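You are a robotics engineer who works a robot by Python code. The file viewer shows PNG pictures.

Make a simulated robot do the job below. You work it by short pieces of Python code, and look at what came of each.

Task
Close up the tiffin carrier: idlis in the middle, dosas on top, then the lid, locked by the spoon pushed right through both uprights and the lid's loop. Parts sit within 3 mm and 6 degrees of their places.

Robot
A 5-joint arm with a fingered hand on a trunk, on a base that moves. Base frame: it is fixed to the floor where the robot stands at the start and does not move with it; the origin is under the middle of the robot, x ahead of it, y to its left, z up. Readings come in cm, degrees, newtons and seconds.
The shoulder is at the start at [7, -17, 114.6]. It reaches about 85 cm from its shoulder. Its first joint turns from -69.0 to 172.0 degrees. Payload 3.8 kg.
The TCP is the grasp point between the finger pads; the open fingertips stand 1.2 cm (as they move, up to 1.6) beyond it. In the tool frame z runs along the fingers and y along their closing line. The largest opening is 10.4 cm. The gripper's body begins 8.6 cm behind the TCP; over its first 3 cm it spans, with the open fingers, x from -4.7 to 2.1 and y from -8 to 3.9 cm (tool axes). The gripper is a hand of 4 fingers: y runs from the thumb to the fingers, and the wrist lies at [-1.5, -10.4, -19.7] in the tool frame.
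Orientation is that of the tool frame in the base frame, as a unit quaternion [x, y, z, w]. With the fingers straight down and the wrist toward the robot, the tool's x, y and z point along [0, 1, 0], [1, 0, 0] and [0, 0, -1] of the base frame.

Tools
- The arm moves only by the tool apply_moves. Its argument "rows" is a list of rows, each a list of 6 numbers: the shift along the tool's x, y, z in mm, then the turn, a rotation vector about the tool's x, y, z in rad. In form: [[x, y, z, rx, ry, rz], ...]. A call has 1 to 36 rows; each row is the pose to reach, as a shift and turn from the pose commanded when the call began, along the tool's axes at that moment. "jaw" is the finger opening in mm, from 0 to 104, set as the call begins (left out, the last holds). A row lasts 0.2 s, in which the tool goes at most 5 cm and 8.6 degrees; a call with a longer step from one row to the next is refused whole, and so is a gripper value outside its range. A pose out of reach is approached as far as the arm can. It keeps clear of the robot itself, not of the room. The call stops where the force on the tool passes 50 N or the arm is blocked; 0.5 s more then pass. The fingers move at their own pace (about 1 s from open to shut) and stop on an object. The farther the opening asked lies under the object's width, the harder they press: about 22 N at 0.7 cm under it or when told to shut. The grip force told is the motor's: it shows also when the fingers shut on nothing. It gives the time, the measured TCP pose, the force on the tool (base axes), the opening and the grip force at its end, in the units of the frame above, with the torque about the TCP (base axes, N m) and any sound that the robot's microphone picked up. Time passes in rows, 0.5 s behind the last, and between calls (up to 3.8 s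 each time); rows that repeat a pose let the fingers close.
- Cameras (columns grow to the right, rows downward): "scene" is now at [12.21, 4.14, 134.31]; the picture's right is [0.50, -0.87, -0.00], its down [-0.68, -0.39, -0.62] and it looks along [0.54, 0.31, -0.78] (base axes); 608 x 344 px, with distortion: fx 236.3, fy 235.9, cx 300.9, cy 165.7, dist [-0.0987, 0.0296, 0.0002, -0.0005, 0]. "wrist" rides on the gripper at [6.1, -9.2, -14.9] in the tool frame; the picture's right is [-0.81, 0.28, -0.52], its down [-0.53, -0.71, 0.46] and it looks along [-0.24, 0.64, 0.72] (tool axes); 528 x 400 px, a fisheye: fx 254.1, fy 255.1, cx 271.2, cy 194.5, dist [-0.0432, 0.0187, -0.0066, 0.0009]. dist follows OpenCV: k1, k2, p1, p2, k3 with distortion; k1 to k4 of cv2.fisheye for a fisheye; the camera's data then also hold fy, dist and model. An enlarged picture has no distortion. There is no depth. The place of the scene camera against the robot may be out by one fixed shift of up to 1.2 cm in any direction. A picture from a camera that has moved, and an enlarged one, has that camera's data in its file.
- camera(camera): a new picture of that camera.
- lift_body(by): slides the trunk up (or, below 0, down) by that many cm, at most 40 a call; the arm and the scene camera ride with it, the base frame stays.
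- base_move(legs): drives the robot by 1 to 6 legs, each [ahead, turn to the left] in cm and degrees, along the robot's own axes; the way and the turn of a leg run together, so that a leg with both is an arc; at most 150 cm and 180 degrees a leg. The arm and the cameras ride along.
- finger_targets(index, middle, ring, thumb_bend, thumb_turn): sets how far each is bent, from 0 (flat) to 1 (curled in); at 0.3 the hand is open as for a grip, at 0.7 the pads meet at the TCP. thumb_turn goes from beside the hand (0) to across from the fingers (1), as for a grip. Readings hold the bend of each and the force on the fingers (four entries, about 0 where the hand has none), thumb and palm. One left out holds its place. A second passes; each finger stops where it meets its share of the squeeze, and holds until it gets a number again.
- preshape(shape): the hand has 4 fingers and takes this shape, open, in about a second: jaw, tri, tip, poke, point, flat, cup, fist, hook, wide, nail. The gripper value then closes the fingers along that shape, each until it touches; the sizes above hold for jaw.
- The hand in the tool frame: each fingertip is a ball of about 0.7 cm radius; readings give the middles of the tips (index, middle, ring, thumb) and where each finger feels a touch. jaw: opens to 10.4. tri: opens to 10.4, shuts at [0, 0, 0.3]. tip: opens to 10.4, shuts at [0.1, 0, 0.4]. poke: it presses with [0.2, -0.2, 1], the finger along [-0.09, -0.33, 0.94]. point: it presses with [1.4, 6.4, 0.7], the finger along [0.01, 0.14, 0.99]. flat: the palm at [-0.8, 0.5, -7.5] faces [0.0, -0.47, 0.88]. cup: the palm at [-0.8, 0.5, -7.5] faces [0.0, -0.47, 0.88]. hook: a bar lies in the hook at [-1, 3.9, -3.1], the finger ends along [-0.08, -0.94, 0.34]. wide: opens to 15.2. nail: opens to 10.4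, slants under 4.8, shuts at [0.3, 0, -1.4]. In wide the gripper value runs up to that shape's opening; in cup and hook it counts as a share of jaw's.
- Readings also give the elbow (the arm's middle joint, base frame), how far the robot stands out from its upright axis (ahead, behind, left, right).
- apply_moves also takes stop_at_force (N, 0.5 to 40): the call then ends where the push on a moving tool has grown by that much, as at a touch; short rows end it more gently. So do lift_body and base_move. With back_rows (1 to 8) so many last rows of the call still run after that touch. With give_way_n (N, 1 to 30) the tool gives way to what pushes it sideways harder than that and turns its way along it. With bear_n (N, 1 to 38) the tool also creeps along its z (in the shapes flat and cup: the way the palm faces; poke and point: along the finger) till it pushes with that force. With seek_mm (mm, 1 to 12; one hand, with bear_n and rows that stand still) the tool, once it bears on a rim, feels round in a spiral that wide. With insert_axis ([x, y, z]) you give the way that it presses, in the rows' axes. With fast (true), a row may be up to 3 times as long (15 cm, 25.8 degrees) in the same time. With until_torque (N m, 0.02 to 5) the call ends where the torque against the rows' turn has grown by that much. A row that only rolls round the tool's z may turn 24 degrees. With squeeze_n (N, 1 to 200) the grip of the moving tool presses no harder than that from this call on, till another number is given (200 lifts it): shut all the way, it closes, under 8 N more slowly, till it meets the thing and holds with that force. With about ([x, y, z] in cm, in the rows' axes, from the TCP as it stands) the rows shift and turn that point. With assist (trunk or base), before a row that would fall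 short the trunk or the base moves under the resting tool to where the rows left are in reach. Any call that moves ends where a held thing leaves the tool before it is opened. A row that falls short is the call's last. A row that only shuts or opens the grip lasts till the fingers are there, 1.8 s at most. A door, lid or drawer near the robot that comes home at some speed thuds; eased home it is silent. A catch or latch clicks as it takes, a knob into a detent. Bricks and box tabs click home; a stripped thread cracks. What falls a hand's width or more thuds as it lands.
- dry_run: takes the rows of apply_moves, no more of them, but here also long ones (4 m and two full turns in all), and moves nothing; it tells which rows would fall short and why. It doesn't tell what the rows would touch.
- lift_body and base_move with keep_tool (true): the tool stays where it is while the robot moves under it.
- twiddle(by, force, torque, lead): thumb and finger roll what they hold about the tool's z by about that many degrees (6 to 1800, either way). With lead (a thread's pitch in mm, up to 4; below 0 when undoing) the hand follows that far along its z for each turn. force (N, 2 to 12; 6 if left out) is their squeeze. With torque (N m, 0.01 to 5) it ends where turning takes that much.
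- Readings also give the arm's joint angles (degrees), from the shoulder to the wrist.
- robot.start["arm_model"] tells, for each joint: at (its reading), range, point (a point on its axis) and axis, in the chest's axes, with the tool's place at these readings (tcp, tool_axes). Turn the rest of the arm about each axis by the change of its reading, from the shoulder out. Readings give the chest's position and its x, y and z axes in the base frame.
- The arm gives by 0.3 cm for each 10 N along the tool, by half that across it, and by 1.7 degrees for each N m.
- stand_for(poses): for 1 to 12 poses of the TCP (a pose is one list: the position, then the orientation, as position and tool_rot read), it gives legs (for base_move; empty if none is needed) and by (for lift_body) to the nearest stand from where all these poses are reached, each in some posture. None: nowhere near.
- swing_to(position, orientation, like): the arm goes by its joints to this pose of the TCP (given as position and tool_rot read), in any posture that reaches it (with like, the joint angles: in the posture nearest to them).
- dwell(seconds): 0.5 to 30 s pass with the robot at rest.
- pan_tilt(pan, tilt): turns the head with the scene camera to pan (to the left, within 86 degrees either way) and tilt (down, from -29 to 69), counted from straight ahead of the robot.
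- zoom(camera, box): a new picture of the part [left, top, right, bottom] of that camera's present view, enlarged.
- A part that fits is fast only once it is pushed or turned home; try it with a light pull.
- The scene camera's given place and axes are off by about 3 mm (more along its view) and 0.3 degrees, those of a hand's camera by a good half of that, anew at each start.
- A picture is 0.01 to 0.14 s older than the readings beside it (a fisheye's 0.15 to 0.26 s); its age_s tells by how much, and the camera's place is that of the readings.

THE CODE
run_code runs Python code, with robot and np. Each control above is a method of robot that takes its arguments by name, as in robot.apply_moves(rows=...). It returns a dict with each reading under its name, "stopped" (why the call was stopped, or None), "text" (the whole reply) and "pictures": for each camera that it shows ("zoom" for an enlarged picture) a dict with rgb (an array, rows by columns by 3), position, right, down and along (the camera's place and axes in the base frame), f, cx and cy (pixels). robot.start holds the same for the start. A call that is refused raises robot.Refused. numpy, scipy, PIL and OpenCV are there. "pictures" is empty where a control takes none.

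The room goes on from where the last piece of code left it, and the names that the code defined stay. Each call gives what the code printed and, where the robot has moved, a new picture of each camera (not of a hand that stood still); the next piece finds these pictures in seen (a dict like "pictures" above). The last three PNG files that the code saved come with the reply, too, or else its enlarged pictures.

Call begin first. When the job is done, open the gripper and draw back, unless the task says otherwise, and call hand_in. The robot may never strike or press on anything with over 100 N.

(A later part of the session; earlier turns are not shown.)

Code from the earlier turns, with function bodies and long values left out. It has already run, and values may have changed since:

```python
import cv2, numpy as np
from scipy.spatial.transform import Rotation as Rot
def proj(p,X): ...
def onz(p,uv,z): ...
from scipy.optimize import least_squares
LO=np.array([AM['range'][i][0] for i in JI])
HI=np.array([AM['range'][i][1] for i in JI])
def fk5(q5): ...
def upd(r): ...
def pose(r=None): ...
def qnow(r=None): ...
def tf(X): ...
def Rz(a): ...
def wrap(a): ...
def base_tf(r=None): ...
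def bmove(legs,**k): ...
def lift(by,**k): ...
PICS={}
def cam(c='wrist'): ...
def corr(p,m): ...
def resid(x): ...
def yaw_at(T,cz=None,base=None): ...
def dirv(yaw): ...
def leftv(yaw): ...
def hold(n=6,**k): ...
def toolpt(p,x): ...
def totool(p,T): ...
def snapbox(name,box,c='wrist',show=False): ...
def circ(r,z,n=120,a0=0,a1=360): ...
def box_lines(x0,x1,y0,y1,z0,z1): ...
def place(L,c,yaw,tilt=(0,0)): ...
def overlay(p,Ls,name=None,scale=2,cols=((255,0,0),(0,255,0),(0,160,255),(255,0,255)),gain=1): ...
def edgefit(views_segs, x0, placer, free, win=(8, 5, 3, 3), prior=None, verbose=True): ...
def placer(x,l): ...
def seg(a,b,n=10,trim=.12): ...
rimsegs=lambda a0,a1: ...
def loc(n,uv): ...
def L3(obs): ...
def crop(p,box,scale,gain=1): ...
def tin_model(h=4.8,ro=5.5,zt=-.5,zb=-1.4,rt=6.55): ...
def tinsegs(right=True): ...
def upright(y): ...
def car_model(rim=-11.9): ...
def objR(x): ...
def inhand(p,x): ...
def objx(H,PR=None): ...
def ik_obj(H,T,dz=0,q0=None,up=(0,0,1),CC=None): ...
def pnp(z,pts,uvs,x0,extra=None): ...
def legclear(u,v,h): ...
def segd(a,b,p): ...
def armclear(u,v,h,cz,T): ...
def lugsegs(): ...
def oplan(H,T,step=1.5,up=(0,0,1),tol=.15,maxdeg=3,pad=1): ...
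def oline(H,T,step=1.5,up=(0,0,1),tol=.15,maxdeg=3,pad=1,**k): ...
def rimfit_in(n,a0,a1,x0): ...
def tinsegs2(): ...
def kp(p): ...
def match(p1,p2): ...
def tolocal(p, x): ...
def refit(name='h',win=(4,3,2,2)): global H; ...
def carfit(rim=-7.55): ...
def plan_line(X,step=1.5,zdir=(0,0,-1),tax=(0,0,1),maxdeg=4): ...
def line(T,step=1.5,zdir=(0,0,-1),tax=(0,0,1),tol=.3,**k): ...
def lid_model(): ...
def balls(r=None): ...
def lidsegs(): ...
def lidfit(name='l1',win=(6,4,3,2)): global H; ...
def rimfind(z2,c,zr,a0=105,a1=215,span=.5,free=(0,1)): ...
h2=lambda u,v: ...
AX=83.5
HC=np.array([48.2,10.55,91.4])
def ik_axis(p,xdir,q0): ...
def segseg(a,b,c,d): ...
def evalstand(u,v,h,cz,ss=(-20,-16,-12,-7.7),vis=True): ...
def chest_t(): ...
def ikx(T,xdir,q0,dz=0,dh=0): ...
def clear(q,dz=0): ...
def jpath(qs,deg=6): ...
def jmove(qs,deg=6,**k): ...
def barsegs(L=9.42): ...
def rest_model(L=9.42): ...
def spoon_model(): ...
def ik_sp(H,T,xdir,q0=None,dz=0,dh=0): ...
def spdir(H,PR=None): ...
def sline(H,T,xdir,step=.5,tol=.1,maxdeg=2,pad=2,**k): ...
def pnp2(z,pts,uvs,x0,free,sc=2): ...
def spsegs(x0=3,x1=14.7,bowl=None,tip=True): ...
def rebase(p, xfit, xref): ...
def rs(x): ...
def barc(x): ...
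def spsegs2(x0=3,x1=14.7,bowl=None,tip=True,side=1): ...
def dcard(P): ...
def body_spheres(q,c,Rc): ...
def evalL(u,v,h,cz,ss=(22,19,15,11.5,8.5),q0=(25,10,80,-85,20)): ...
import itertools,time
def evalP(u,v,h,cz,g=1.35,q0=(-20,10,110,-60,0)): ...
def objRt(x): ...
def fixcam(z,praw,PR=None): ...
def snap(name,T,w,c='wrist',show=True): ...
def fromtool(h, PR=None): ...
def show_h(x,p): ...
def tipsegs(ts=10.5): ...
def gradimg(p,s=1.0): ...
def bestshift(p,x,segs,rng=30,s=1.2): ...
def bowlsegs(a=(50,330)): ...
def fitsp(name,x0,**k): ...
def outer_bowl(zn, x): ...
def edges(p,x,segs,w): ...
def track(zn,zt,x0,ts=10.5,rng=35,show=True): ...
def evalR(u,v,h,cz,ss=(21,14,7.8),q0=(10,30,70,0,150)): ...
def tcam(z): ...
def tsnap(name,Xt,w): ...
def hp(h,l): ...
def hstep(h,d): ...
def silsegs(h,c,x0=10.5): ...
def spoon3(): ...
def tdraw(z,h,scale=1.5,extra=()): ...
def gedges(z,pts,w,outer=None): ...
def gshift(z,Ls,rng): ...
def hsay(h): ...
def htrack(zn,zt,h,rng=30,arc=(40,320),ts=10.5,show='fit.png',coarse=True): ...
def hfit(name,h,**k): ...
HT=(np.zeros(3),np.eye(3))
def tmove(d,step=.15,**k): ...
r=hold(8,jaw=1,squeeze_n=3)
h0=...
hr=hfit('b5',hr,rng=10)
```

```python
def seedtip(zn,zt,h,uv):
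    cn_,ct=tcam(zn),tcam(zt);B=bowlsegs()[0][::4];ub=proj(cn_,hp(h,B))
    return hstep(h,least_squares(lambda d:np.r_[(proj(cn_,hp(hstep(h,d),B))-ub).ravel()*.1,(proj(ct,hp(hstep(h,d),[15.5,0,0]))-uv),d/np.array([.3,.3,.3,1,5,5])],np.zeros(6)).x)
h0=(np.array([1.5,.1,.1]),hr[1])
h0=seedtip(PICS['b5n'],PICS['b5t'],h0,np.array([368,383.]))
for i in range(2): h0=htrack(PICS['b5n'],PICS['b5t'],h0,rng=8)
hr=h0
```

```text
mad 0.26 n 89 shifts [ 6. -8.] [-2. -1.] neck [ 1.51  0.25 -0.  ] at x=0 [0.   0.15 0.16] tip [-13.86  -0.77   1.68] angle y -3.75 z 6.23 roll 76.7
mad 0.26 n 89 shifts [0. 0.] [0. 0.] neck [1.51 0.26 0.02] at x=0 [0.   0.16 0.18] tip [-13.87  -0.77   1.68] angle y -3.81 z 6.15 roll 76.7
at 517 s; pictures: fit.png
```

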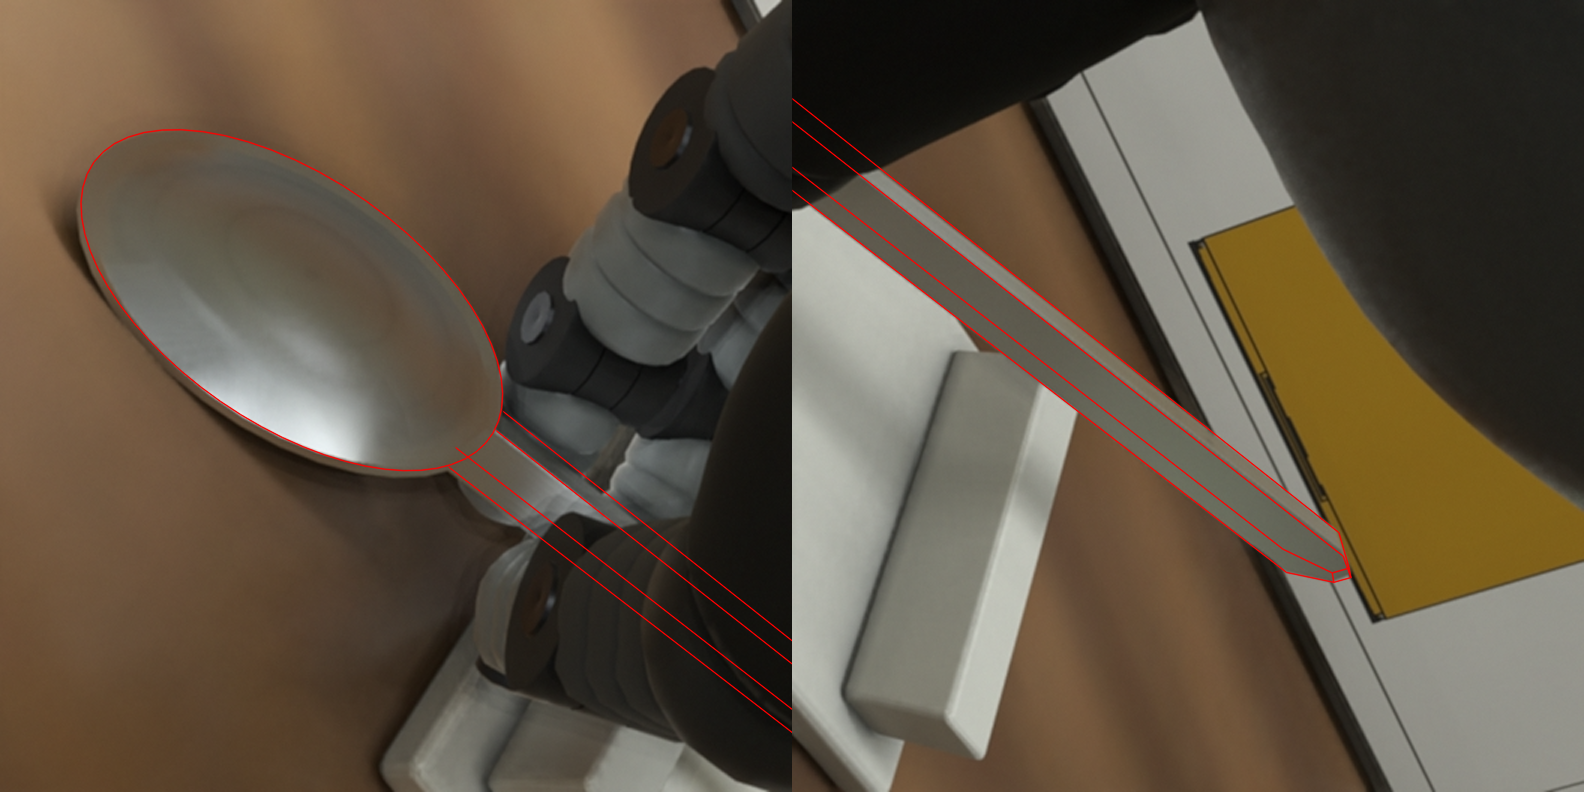

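```python
def fsay(r): print('  t',r['time'],'gap',r['finger_gap'],'gf',r['grip_force'],'ff',r['finger forces'],'touch',r.get('touch'))
r=hold(5,squeeze_n=6)
hr=hfit('b6',hr,rng=20,show=None)
P,R=pose();r=sline(HT,tf(P)+[0,0,.6],spdir(HT),step=.15);fsay(r)
hr=hfit('b7',hr,rng=25,show=None)
r=upd(robot.dwell(seconds=6));fsay(r)
hr=hfit('b8',hr,rng=20)
```

```text
t 518.3 T [ 6.012 51.805 78.37 ] yaw 24.2 tilt 19.9 F [-0.1, 1.1, 0.6] M [0.02, -0.02, 0.02] gap 0.02 gf 6.2 q [-2.1, 7.0, 71.8, -33.7, -21.9] cz 144.61 elb [-30.  51. 111.] stop None
    mean force [-0.15, 0.07, -0.04]
    touch [[0.78, 0.17, 0.21], [-0.8, 0.1, 0.36], None, [0.0, -0.21, 0.19]]
   ff [2.8, 3.1, 0.0, 0.1, 6.0, 0.0] tips [[0.77, 0.67, 0.33], [-0.78, 0.63, 0.45], [-2.44, -0.49, -6.51], [-0.06, -0.87, 0.28]]
mad 0.25 n 89 shifts [2. 4.] [-10. -13.] neck [1.47 0.18 0.  ] at x=0 [0.   0.12 0.19] tip [-13.89  -0.46   1.94] angle y -2.36 z 7.20 roll 74.3
t 519.6 T [ 5.953 51.899 79.01 ] yaw 24.1 tilt 19.9 F [0.2, 0.3, -0.7] M [-0.01, -0.01, 0.01] gap 0.02 gf 6.4 q [-2.7, 7.2, 73.6, -34.9, -21.7] cz 144.61 elb [-30.  52. 111.] stop None
    mean force [0.03, 0.03, -0.57]
    touch [[0.79, 0.07, 0.22], [-0.78, 0.17, 0.27], None, [0.03, -0.25, 0.22]]
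   obj [  5.953  51.899  79.01  -94.067 -40.107 154.951]
  t 519.6 gap 0.02 gf 6.4 ff [2.9, 3.0, 0.1, 0.0, 5.9, 0.0] touch [[0.79, 0.07, 0.22], [-0.78, 0.17, 0.27], None, [0.03, -0.25, 0.22]]
mad 0.29 n 87 shifts [1. 0.] [-3.  1.] neck [ 1.46  0.16 -0.02] at x=0 [0.   0.1  0.17] tip [-13.89  -0.49   2.02] angle y -2.41 z 7.57 roll 74.4
  t 525.6 gap 0.02 gf 6.1 ff [3.1, 3.3, 0.1, 0.0, 6.3, 0.0] touch [[0.95, 0.11, 0.23], [-0.78, 0.05, 0.19], None, [-0.03, -0.26, 0.14]]
mad 0.27 n 85 shifts [-6.  3.] [14. -7.] neck [ 1.5   0.14 -0.01] at x=0 [0.   0.1  0.16] tip [-13.89  -0.27   1.73] angle y -1.54 z 6.44 roll 74.6
at 526 s; pictures: scene, wrist, fit.png
```

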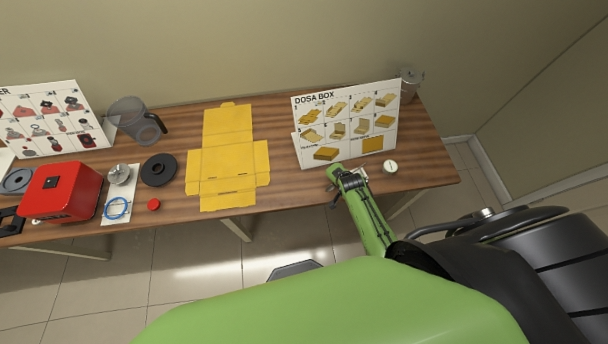

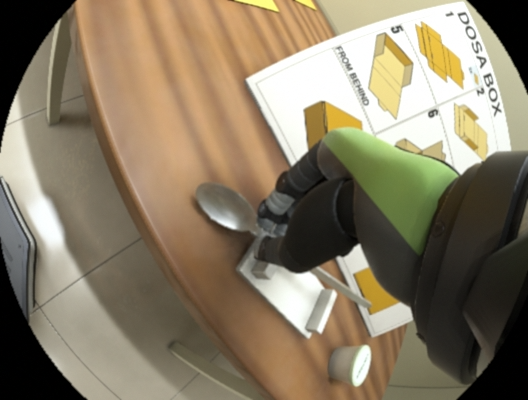

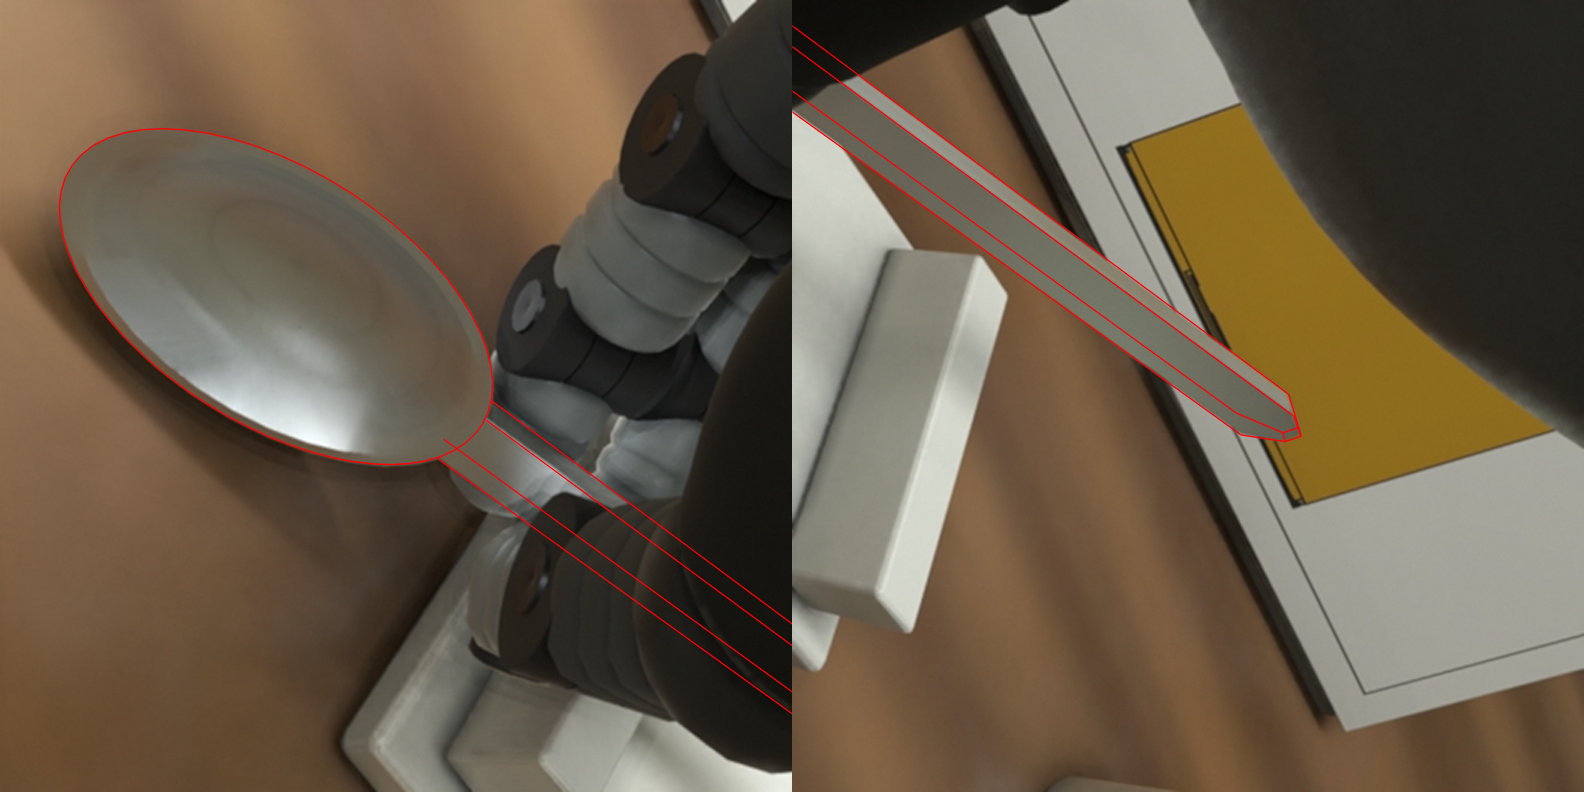

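```python
for i in range(3):
    r=upd(robot.dwell(seconds=5));fsay(r)
    hr=hfit('b9',hr,rng=20)
```

```text
t 530.6 gap 0.02 gf 6.0 ff [3.5, 2.8, 0.0, 0.0, 6.5, 0.0] touch [[0.78, 0.06, 0.28], [-0.94, 0.09, 0.26], None, [-0.07, -0.22, 0.31]]
mad 0.26 n 85 shifts [1. 2.] [-6. -3.] neck [1.47 0.16 0.05] at x=0 [0.   0.13 0.22] tip [-13.92  -0.21   1.87] angle y -1.36 z 6.78 roll 73.9
  t 535.6 gap 0.02 gf 6.2 ff [3.3, 3.4, 0.1, 0.0, 6.9, 0.1] touch [[0.76, 0.07, 0.1], [-0.79, 0.1, 0.27], None, [0.05, -0.24, 0.18]]
mad 0.25 n 85 shifts [-4.  4.] [15. -2.] neck [1.49 0.11 0.03] at x=0 [0.   0.08 0.17] tip [-13.94  -0.18   1.48] angle y -1.07 z 5.37 roll 74.3
  t 540.6 gap 0.02 gf 6.1 ff [3.4, 3.0, 0.1, 0.1, 6.3, 0.1] touch [[0.78, 0.11, 0.15], [-0.83, 0.07, 0.3], None, [0.01, -0.16, 0.26]]
mad 0.25 n 85 shifts [1. 0.] [-2.  0.] neck [1.47 0.14 0.07] at x=0 [0.   0.11 0.21] tip [-13.96  -0.2    1.5 ] angle y -1.23 z 5.30 roll 74.1
at 541 s; pictures: scene, wrist, fit.png
```

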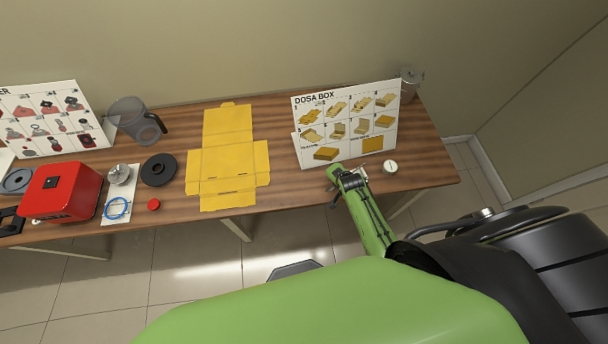

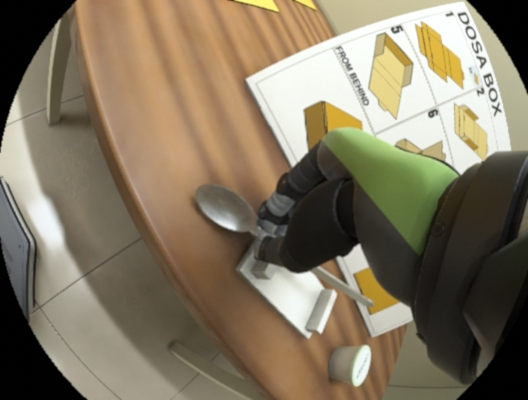

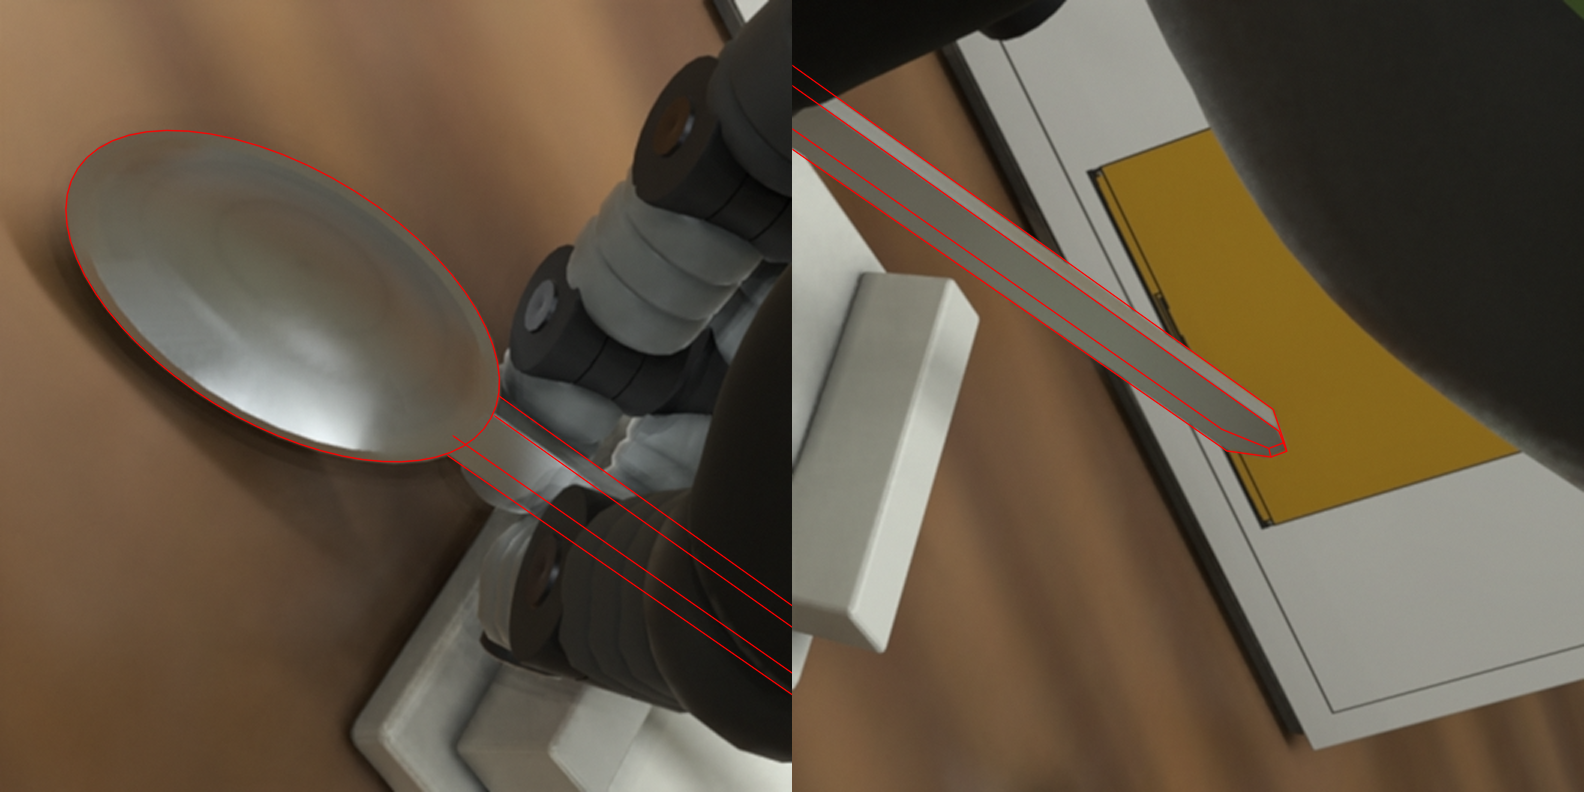

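```python
def ik_h(h,T,xdir,B,hd,q0):
    Rh=Rz(hd);X=Rh.T@(np.array(T)-B);u=Rh.T@np.array(xdir)
    def res(q):
        P,R,_=fk5(q);return np.r_[P+R@h[0]-X,30*(R@h[1][:,0]-u)]
    s=least_squares(res,np.clip(q0,LO+.01,HI-.01),bounds=(LO,HI));P,R,pts=fk5(s.x);Ro=Rh@R@h[1]
    return s.x,np.linalg.norm(s.fun),np.degrees(np.arctan2(Ro[2,1],Ro[2,2]))
def evalH(u,v,hd,cz,ns=(23,16,9),q0=(-15,50,70,-30,-100)):
    B=np.array([u,v,cz],float);q=np.array(q0,float);out=[]
    for s in ns:
        q,e,roll=ik_h(hr,HC-s*dirv(AX),dirv(AX),B,hd,q)
        S,r,Pw,Rw,X=body_spheres(q,B,Rz(hd));hole=HC+(-5.95 if s>18 else 5.65)*dirv(AX)
        a=np.arctan2(*(hole-B)[[1,0]]);cp=B+np.array([5*np.cos(np.radians(hd))+8*np.cos(a),5*np.sin(np.radians(hd))+8*np.sin(a),20])
        vis=min(segd(cp,hole,p)-rr for p,rr in zip(S[:-2],r[:-2]))
        out.append((e,roll,min((q-LO).min(),(HI-q).min()),(dcard(S)-r).min(),vis,*q))
    return np.array(out)
res=[];t0=time.time()
for u,v,hd,cz in itertools.product((-30,-25),(-5,12,24,34),(25,40,55,70),(130,136,142,148)):
    if min(legclear(u,v,hd))<2: continue
    o=evalH(u,v,hd,cz)
    if o[:,0].max()<.1 and abs(o[:,1]).max()<10: res.append(np.r_[u,v,hd,cz,o[:,1],o[:,2].min(),o[:,3].min(),o[:,4].min(),o[1,5:]])
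print(time.time()-t0)
for x in sorted(res,key=lambda x:abs(x[4:7]).max()): print(x.round(0))
```

```text
21.483785152435303
[ -25.   -5.   55.  148.   -3.   -1.    3.   48.   14.    3.   -0.   33.   64.  -44. -118.]
[-25.  -5.  70. 148.  -3.  -3.  -3.  35.  13.   4. -20.  44.  67. -39. -91.]
[ -30.   -5.   55.  148.   -6.   -3.    2.   34.   13.    3.   10.   33.   48.  -35. -123.]
[-30.  -5.  70. 148.  -6.  -6.  -4.  42.  13.   4. -10.  43.  50. -31. -97.]
[-25.  24.  55. 142.  -1.  -3.  -6.  19.  13.   5. -45.  61.  65. -12. -76.]
[ -25.   -5.   55.  142.   -6.   -4.   -0.   48.   13.    3.   -6.   38.   80.  -53. -113.]
[-30.  12.  70. 148.  -5.  -5.  -7.  21.  13.   2. -26.  48.  39.  -8. -85.]
[-25.  -5.  70. 142.  -5.  -7.  -7.  22.  13.   4. -29.  52.  81. -48. -81.]
[-30.  12.  70. 142.   0.  -4.  -8.  13.  13.   3. -47.  60.  62. -18. -64.]
[ -30.   -5.   55.  142.   -9.   -6.   -2.   46.   13.    3.    2.   38.   66.  -46. -118.]
[ -30.   -5.   40.  136.   -9.   -2.    7.   27.   14.    2.   19.   25.   73.  -61. -140.]
[-30.  -5.  70. 142.  -8.  -9.  -8.  31.  13.   4. -21.  51.  69. -41. -87.]
[ -30.   12.   55.  148.   -9.   -9.   -7.   32.   13.    7.   -7.   43.   43.  -14. -110.]
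[-25.  24.  70. 142.   8.  10.   6.   1.  14.  -0. -65.  62.  54.   6. -52.]
[ -25.   -5.   55.  136.  -10.   -8.   -4.   41.   13.    2.  -10.   44.   92.  -61. -108.]
[ -30.   -5.   40.  142.   -6.    1.   10.   26.   14.    2.   22.   23.   58.  -51. -142.]
at 541 s; pictures: none, as the robot has not moved
```

```python
ST_=(-25.5,-6,60,147.6)
print(evalH(*ST_,ns=(24,21.5,16,9)).round(1),legclear(*ST_[:3]))
P,R=pose();r=sline(HT,tf(P)+[0,0,4],spdir(HT),step=.5);fsay(r)
r=sline(HT,tf(P)+[-1,-1.5,12],spdir(HT),step=1.0);fsay(r)
hr=hfit('c1',hr,rng=25)
for T in ((30,-45,-50),(32,-48,-50),(30,-52,-50),(34,-45,-52)):
    q,e,roll=ik_h(hr,T,dirv(23.5),np.zeros(3),0,np.array([-15,40,90,-50,-105.]));print(T,q.round(0),round(e,2),round(roll,1))
```

```text
[[   0.    -3.7   48.6   28.1    9.   -17.4   42.3   68.4  -36.6 -100.5]
 [   0.    -3.4   52.4   25.7    6.6  -13.6   40.5   67.8  -38.9 -103.6]
 [   0.    -2.1   59.5   20.3    9.7   -4.8   36.5   65.   -43.3 -110.1]
 [   0.     1.    54.2   13.5    2.8    7.3   31.5   58.   -47.3 -117.8]] [ 3.2 47.1 78.8]
t 542.7 T [ 6.032 51.796 83.09 ] yaw 23.7 tilt 20.2 F [-0.2, 0.1, -0.6] M [-0.01, -0.01, 0.03] gap 0.02 gf 6.2 q [-4.7, 7.9, 84.7, -44.9, -21.0] cz 144.61 elb [-31.  51. 111.] stop None
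    mean force [0.0, -0.27, -0.15]
    touch [[0.83, 0.06, 0.17], [-0.98, 0.06, 0.19], None, [-0.05, -0.21, 0.13]]
   obj [  6.032  51.796  83.09  -99.197 -46.626 152.877]
  t 542.7 gap 0.02 gf 6.2 ff [3.2, 3.0, 0.0, 0.0, 6.2, 0.0] touch [[0.83, 0.06, 0.17], [-0.98, 0.06, 0.19], None, [-0.05, -0.21, 0.13]]
t 545.0 T [ 4.964 50.621 90.78 ] yaw 21.8 tilt 23.1 F [-0.3, -0.3, -1.1] M [-0.02, 0.04, -0.03] gap 0.02 gf 6.3 q [-5.0, 10.5, 102.1, -68.0, -19.7] cz 144.61 elb [-31.  49. 111.] stop None
    mean force [-0.49, -0.34, -0.5]
    touch [[0.88, -0.01, 0.26], [-0.88, 0.12, 0.31], None, [0.01, -0.12, 0.21]]
   obj [   4.964   50.621   90.78  -130.209  -83.347  132.969]
  t 545.0 gap 0.02 gf 6.3 ff [3.3, 2.6, 0.0, 0.0, 5.8, 0.1] touch [[0.88, -0.01, 0.26], [-0.88, 0.12, 0.31], None, [0.01, -0.12, 0.21]]
mad 0.28 n 89 shifts [0. 4.] [-25. -25.] neck [1.46 0.09 0.01] at x=0 [0.   0.11 0.21] tip [-13.91   0.34   2.05] angle y 0.96 z 7.55 roll 73.8
(30, -45, -50) [-27.  34. 112. -71. -99.] 0.0 5.4
(32, -48, -50) [ -24.   36.  107.  -68. -100.] 0.0 2.7
(30, -52, -50) [-29.  43. 104. -61. -93.] 0.0 0.1
(34, -45, -52) [ -18.   30.  104.  -70. -106.] 0.0 6.3
at 545 s; pictures: scene, wrist, fit.png
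```

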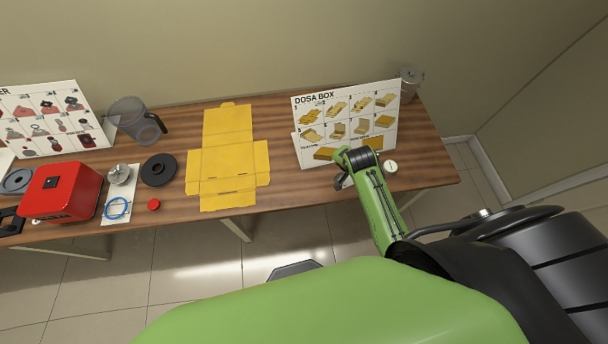

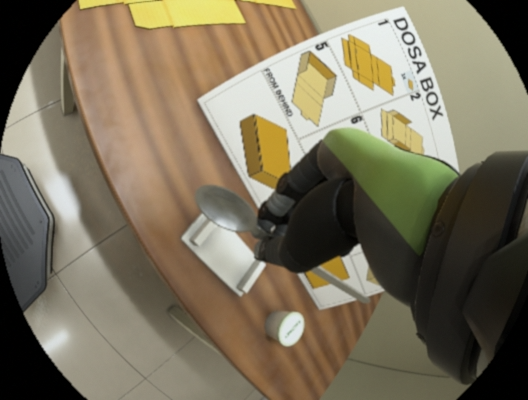

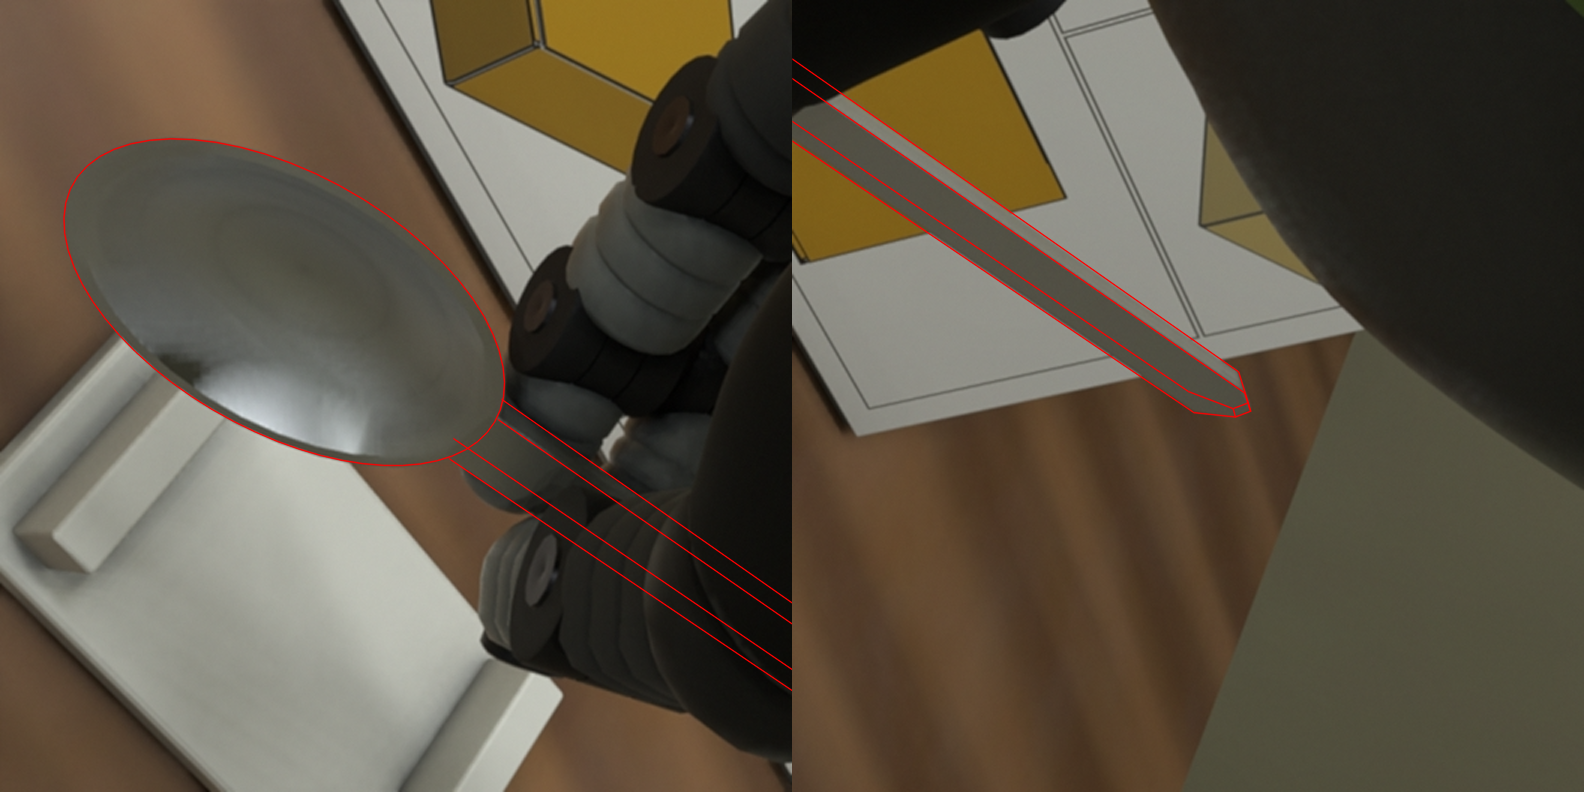

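```python
lift(3)
QC=np.array([-24,36,107,-68,-100.])
c,Rc=chest_t();mn=[]
for qq in jpath([QC],deg=4):
    S,rr,Pw,Rw,X=body_spheres(qq,c,Rc);sp=Pw+hp(hr,[[15.5,0,0],[8,0,0],[-4.8,0,0]])@Rw.T
    mn.append(((dcard(S)-rr).min(),dcard(sp).min(),sp[:,2].min(),(S[:,2]-rr).min()))
mn=np.array(mn);print(len(mn),mn.min(0))
if mn[:,:2].min()>5 and mn[:,2:].min()>84:
    r=jmove([QC],deg=4);fsay(r)
    hr=hfit('c2',hr,rng=40)
```

```text
t 546.0 T [ 4.903 50.437 93.75 ] yaw 21.8 tilt 23.1 F [0.0, 0.0, -0.1] M [0.02, 0.01, -0.01] gap 0.02 gf 5.9 q [-5.0, 10.6, 102.2, -68.2, -19.6] cz 147.53 elb [-31.  49. 114.] stop None
    touch [[0.74, -0.02, 0.24], [-0.89, 0.11, 0.26], None, [0.01, -0.23, 0.2]]
26 [15.668 16.    90.88  91.674]
t 552.1 T [-2.4   28.535 97.45 ] yaw 118.4 tilt 70.6 F [-0.7, -0.9, 0.7] M [-0.01, -0.04, 0.01] gap 0.02 gf 6.1 q [-24.1, 36.0, 107.2, -68.0, -99.9] cz 147.53 elb [-38.  34. 121.] stop None
    touch [[0.86, 0.08, 0.35], [-0.71, 0.0, 0.29], None, [-0.02, -0.1, 0.32]]
  t 552.1 gap 0.02 gf 6.1 ff [2.8, 3.5, 0.0, 0.0, 5.8, 0.0] touch [[0.86, 0.08, 0.35], [-0.71, 0.0, 0.29], None, [-0.02, -0.1, 0.32]]
mad 0.58 n 51 shifts [ 24. -10.] [-1. 33.] neck [ 1.54 -0.77 -1.79] at x=0 [ 0.   -0.74 -1.42] tip [-13.53  -0.42   1.83] angle y 1.32 z 13.50 roll 77.6
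at 552 s; pictures: scene, wrist, fit.png
```

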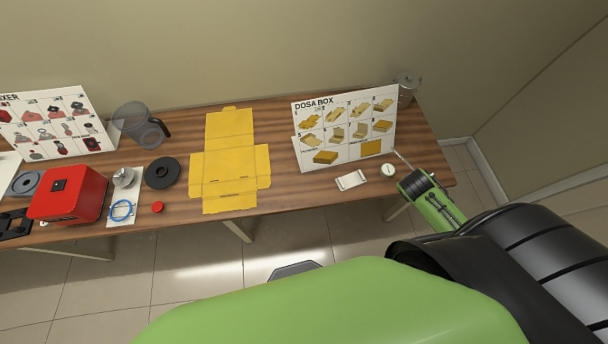

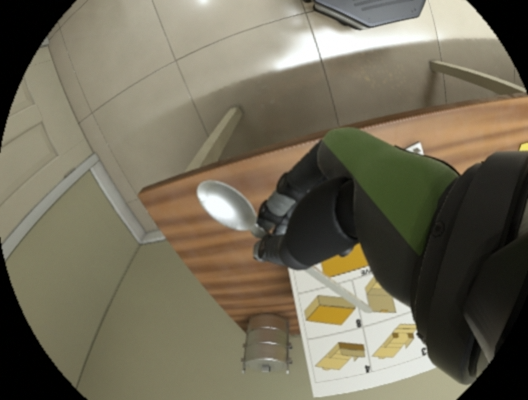

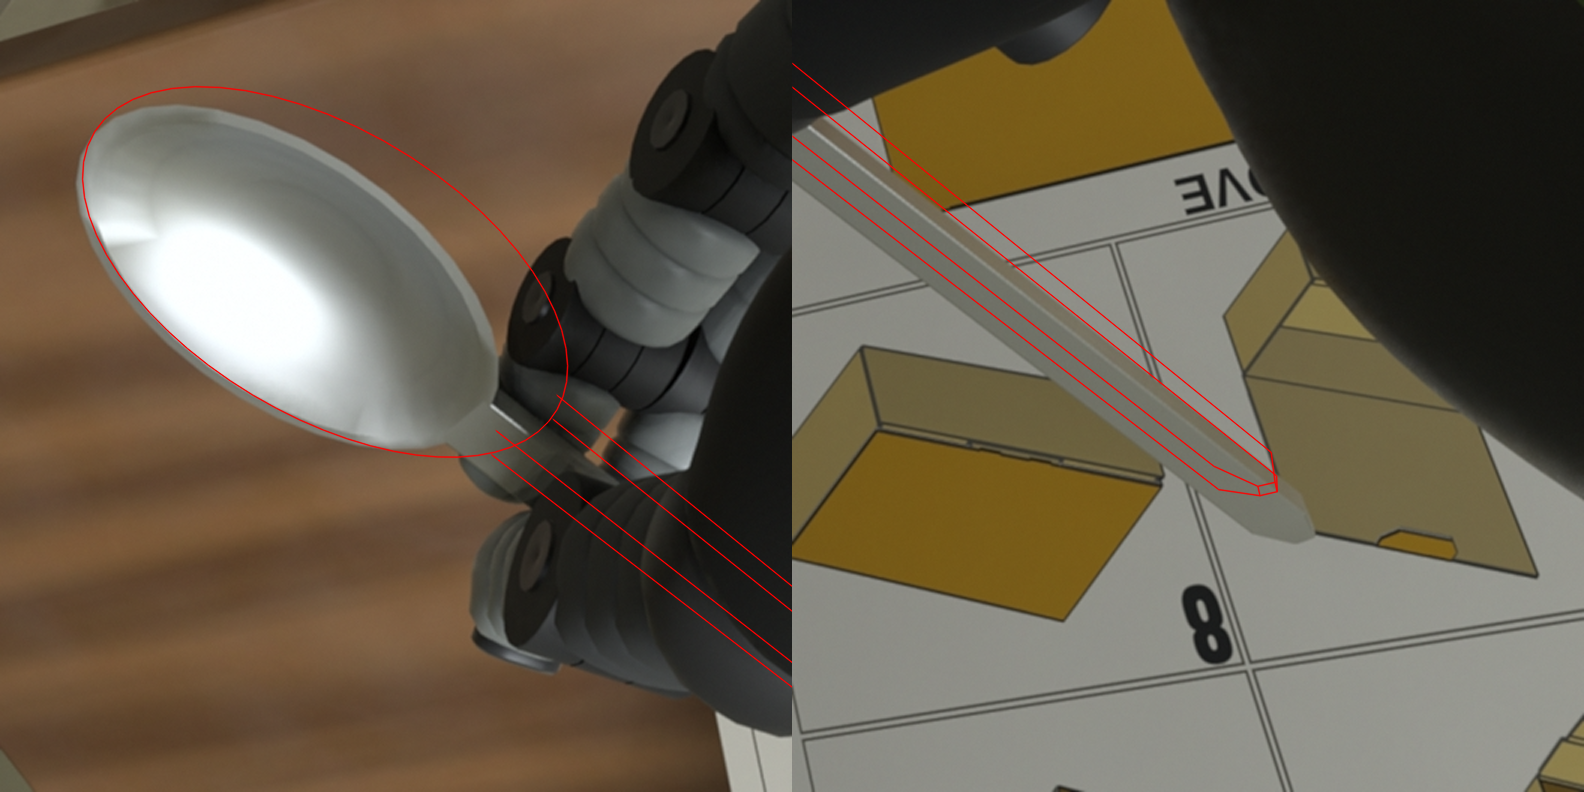

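```python
def hmake(neck,ay,az,roll):
    d=np.array([0,np.sin(np.radians(ay)),np.sin(np.radians(az))]);d[0]=-np.sqrt(1-d@d)
    z=np.array([0,-np.sin(np.radians(roll)),-np.cos(np.radians(roll))]);z-=d*(z@d);z/=np.linalg.norm(z)
    return (np.array(neck,float),np.c_[d,np.cross(z,d),z])
h0=seedtip(PICS['c2n'],PICS['c2t'],hmake((1.47,.18,.08),-2,6,76),np.array([344,358.]))
for i in range(2): h0=htrack(PICS['c2n'],PICS['c2t'],h0,rng=6)
hr=h0
u0,v0,hd0=base_tf();W1=np.array(ST_[:2])-12*dirv(60)[:2];print(u0,v0,hd0,W1)
a=np.degrees(np.arctan2(v0-W1[1],u0-W1[0]));print('heading for reversing',a)
# clearance of hand and spoon to the card along the drive
def clr(u,v,hd,q=None,cz=147.5):
    S,rr,Pw,Rw,X=body_spheres(qnow() if q is None else q,np.array([u,v,cz]),Rz(hd));sp=Pw+hp(hr,[[15.5,0,0],[8,0,0],[-4.8,0,0]])@Rw.T
    return min((dcard(S)-rr).min(),dcard(sp).min()),sp[0]
print([round(clr(u0,v0,hd)[0],1) for hd in np.linspace(hd0,a,10)])
print([round(clr(*(np.array([u0,v0])*(1-t)+W1*t),a)[0],1) for t in np.linspace(0,1,10)])
print([round(clr(*W1,hd)[0],1) for hd in np.linspace(a,60,6)],clr(*ST_[:3]))
```

```text
mad 0.27 n 90 shifts [ 4. -6.] [-1. -1.] neck [1.48 0.21 0.06] at x=0 [0.   0.11 0.2 ] tip [-13.91  -0.89   1.55] angle y -4.06 z 5.51 roll 74.7
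mad 0.28 n 90 shifts [0. 0.] [0. 0.] neck [1.48 0.21 0.06] at x=0 [0.  0.1 0.2] tip [-13.91  -0.89   1.55] angle y -4.06 z 5.51 roll 74.7
-41.188706019413885 71.16787896548765 7.099999999999994 [-31.5   -16.392]
heading for reversing 96.31420388000281
[np.float64(18.4), np.float64(12.8), np.float64(8.6), np.float64(5.9), np.float64(8.0), np.float64(9.4), np.float64(13.9), np.float64(22.7), np.float64(31.4), np.float64(31.9)]
[np.float64(31.9), np.float64(30.5), np.float64(24.6), np.float64(17.7), np.float64(14.6), np.float64(14.6), np.float64(14.6), np.float64(14.6), np.float64(14.6), np.float64(15.6)]
[np.float64(15.6), np.float64(13.6), np.float64(13.7), np.float64(11.7), np.float64(14.9), np.float64(21.1)] (np.float64(10.617139059854011), array([33.391, 12.946, 98.596]))
at 552 s; pictures: fit.png
```

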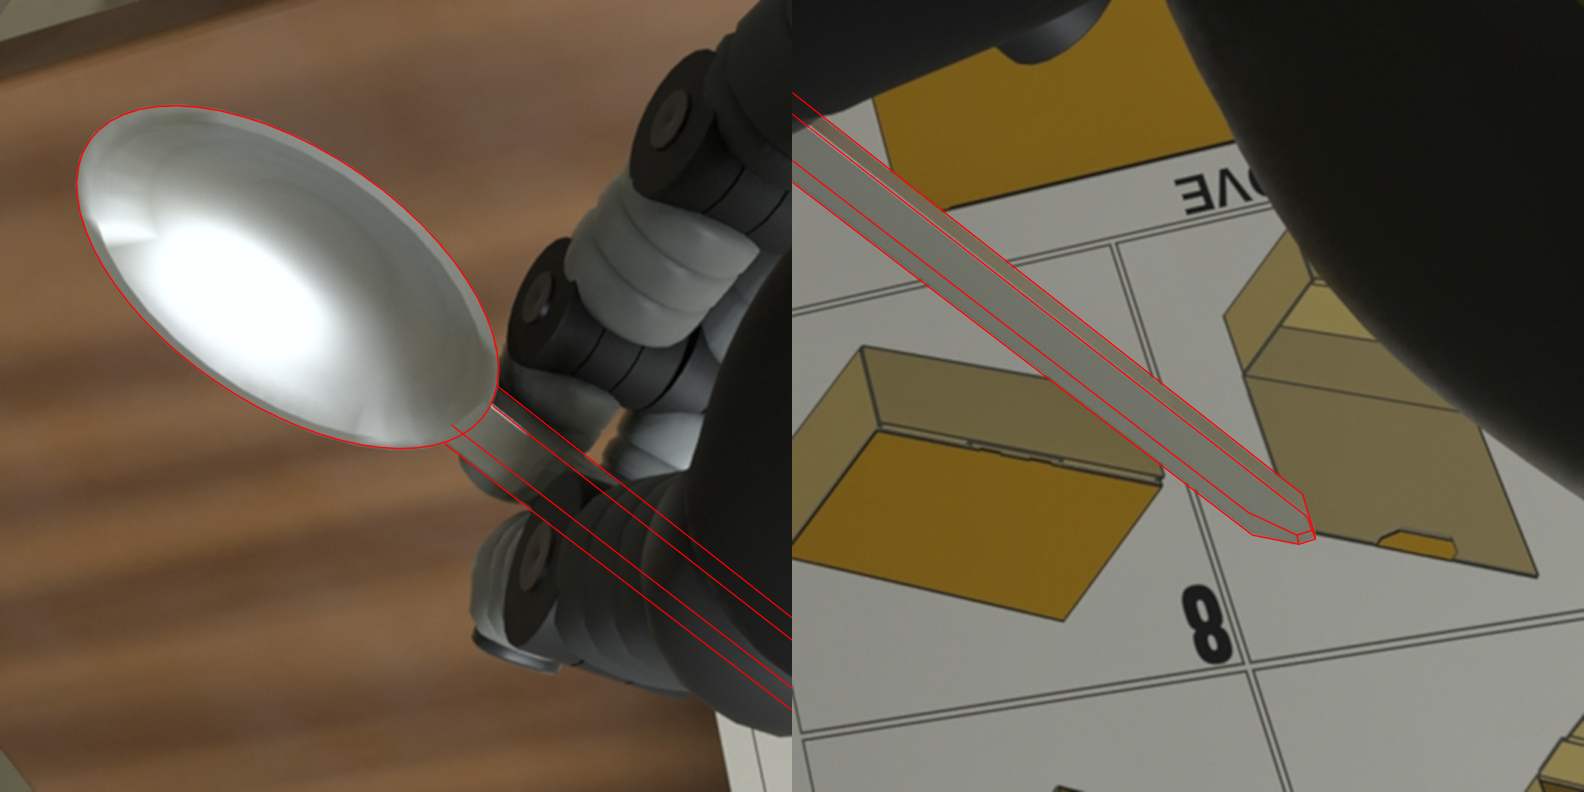

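```python
r=bmove([[0,wrap(a-hd0)]]);fsay(r)
u0,v0,hd0=base_tf();d=np.hypot(u0-W1[0],v0-W1[1]);print(d,np.degrees(np.arctan2(v0-W1[1],u0-W1[0])),hd0)
r=upd(robot.pan_tilt(pan=-80,tilt=55))
```

```text
t 556.5 P [-30.05  64.3   97.47] yaw -97.2 tilt 70.8 F [-0.5, 0.2, -0.7] M [0.02, -0.01, 0.03] gap 0.02 gf 5.8 q [-24.1, 36.0, 107.2, -67.9, -99.9] base [-23.37, 6.97, 151.5] chestz 147.53 stop None
    touch [[0.79, 0.14, 0.29], [-0.88, 0.03, 0.27], None, [-0.03, -0.23, 0.31]]
   base(table) [-41.02  71.02  98.7 ] chest [-40.888  71.07  147.53 ]
  t 556.5 gap 0.02 gf 5.8 ff [2.9, 3.1, 0.0, 0.1, 5.9, 0.0] touch [[0.79, 0.14, 0.29], [-0.88, 0.03, 0.27], None, [-0.03, -0.23, 0.31]]
87.9315923923812 96.21265804621443 98.69999999999999
at 558 s; pictures: scene, wrist
```

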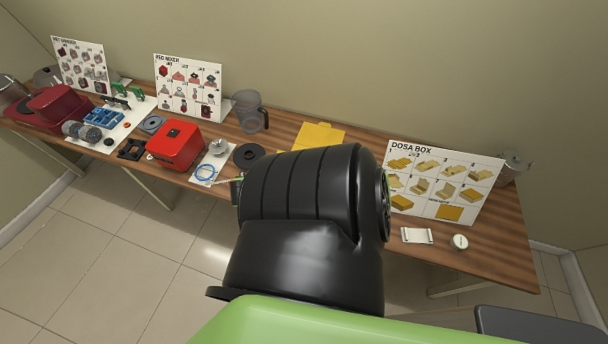

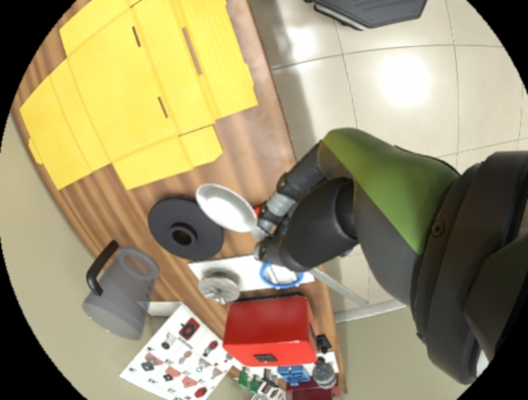

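```python
r=bmove([[0,-2.6],[-45,0]]);fsay(r)
u0,v0,hd0=base_tf();d=np.hypot(u0-W1[0],v0-W1[1]);a=np.degrees(np.arctan2(v0-W1[1],u0-W1[0]));print(d,a,hd0)
if 'touch' in r and not r['stopped']:
    r=bmove(([[0,wrap(a-hd0)]] if abs(wrap(a-hd0))>1 else [])+[[-d,0]]);fsay(r)
    u0,v0,hd0=base_tf()
    if 'touch' in r and not r['stopped']:
        r=bmove([[0,wrap(61-hd0)]]);fsay(r)
r=upd(robot.pan_tilt(pan=-45,tilt=50))
```

```text
t 561.6 P [10.82 41.45 97.41] yaw -99.7 tilt 70.7 F [0.3, 0.2, 0.2] M [-0.04, 0.02, -0.03] gap 0.02 gf 5.7 q [-24.1, 36.0, 107.2, -67.9, -99.9] base [15.07, -15.62, 148.8] chestz 147.55 stop None
    touch [[0.74, 0.04, 0.14], [-0.87, 0.04, 0.34], None, [-0.09, -0.31, 0.3]]
   base(table) [-35.77  26.75  96.  ] chest [-36.179  27.138 147.55 ]
  t 561.6 gap 0.02 gf 5.7 ff [3.0, 2.9, 0.1, 0.1, 5.6, 0.0] touch [[0.74, 0.04, 0.14], [-0.87, 0.04, 0.34], None, [-0.09, -0.31, 0.3]]
43.349357801455376 95.65117578496093 96.0
t 564.3 P [47.16 19.4  97.48] yaw -99.6 tilt 70.7 F [-0.1, -0.3, -0.3] M [0.0, -0.02, -0.01] gap 0.02 gf 5.6 q [-24.1, 36.0, 107.2, -67.9, -99.9] base [51.45, -37.76, 149.0] chestz 147.55 stop None
    touch [[0.82, 0.14, 0.13], [-0.95, 0.2, 0.34], None, [-0.15, -0.22, 0.24]]
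   base(table) [-31.41 -15.62  96.2 ] chest [-31.717 -15.261 147.55 ]
  t 564.3 gap 0.02 gf 5.6 ff [3.3, 3.3, 0.1, 0.0, 6.2, 0.0] touch [[0.82, 0.14, 0.13], [-0.95, 0.2, 0.34], None, [-0.15, -0.22, 0.24]]
t 566.6 P [80.63 11.42 97.44] yaw -134.4 tilt 70.6 F [0.9, 0.1, -0.6] M [0.02, -0.03, 0.0] gap 0.02 gf 5.8 q [-24.1, 35.9, 107.2, -68.0, -100.0] base [51.21, -38.03, 114.2] chestz 147.63 stop None
    touch [[0.83, 0.17, 0.35], [-0.91, 0.14, 0.27], None, [-0.1, -0.26, 0.32]]
   base(table) [-31.77 -15.59  61.4 ] chest [-31.611 -15.532 147.63 ]
  t 566.6 gap 0.02 gf 5.8 ff [3.3, 3.2, 0.0, 0.1, 6.3, 0.0] touch [[0.83, 0.17, 0.35], [-0.91, 0.14, 0.27], None, [-0.1, -0.26, 0.32]]
at 568 s; pictures: scene, wrist
```

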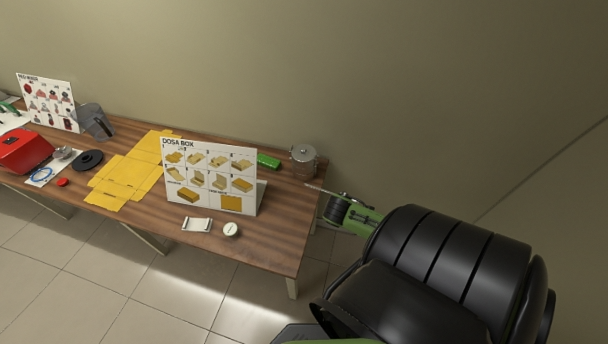

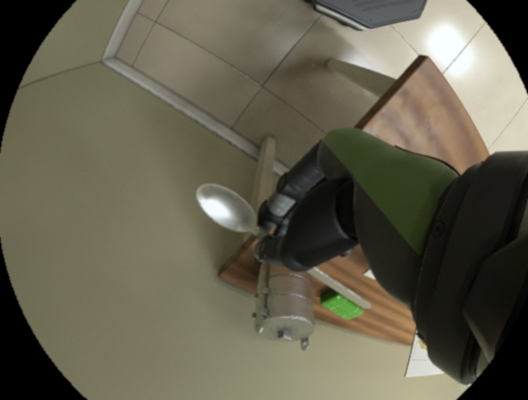

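```python
p=seen['scene'];p=cam('scene');print('leg foot',tf(onz(p,(293,297),0)),'corner',tf(onz(p,(297,277),76)))
r=bmove([[10.5,0]]);fsay(r)
u0,v0,hd0=base_tf();print(legclear(u0,v0,hd0))
c,Rc=chest_t();print(evalH(c[0],c[1],np.degrees(np.arctan2(Rc[1,0],Rc[0,0])),c[2],ns=(25,21.5,16,9)).round(1))
hr=hfit('c3',hr,rng=30)
```

```text
leg foot [6.237 4.524 0.   ] corner [ 0.744 -0.894 76.   ]
t 569.8 P [76.42 20.9  97.51] yaw -134.7 tilt 70.7 F [-0.3, 0.3, -0.6] M [-0.02, 0.03, 0.04] gap 0.02 gf 5.3 q [-24.1, 35.9, 107.2, -68.0, -100.0] base [46.64, -28.18, 114.0] chestz 147.63 stop None
    touch [[0.82, 0.08, 0.29], [-0.87, 0.11, 0.31], None, [-0.03, -0.26, 0.3]]
   base(table) [-26.69  -5.99  61.2 ] chest [-26.787  -6.472 147.63 ]
  t 569.8 gap 0.02 gf 5.3 ff [3.6, 3.4, 0.0, 0.0, 6.3, 0.0] touch [[0.82, 0.08, 0.29], [-0.87, 0.11, 0.31], None, [-0.03, -0.26, 0.3]]
[ 4.3 47.9 79.4]
[[   0.    -3.5   49.    28.8    9.4  -17.    43.1   65.   -35.8 -101.8]
 [   0.    -3.    54.4   25.3    6.1  -11.6   40.8   64.1  -39.  -106. ]
 [   0.    -1.5   59.    19.9    9.1   -2.7   37.    61.   -43.1 -112.5]
 [   0.     1.8   51.    13.2    2.2    9.9   32.3   53.   -46.7 -120.4]]
mad 0.26 n 90 shifts [-1. 14.] [-15. -27.] neck [1.43 0.12 0.08] at x=0 [0.   0.08 0.25] tip [-13.96  -0.29   1.91] angle y -1.52 z 6.79 roll 76.7
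at 570 s; pictures: scene, wrist, fit.png
```

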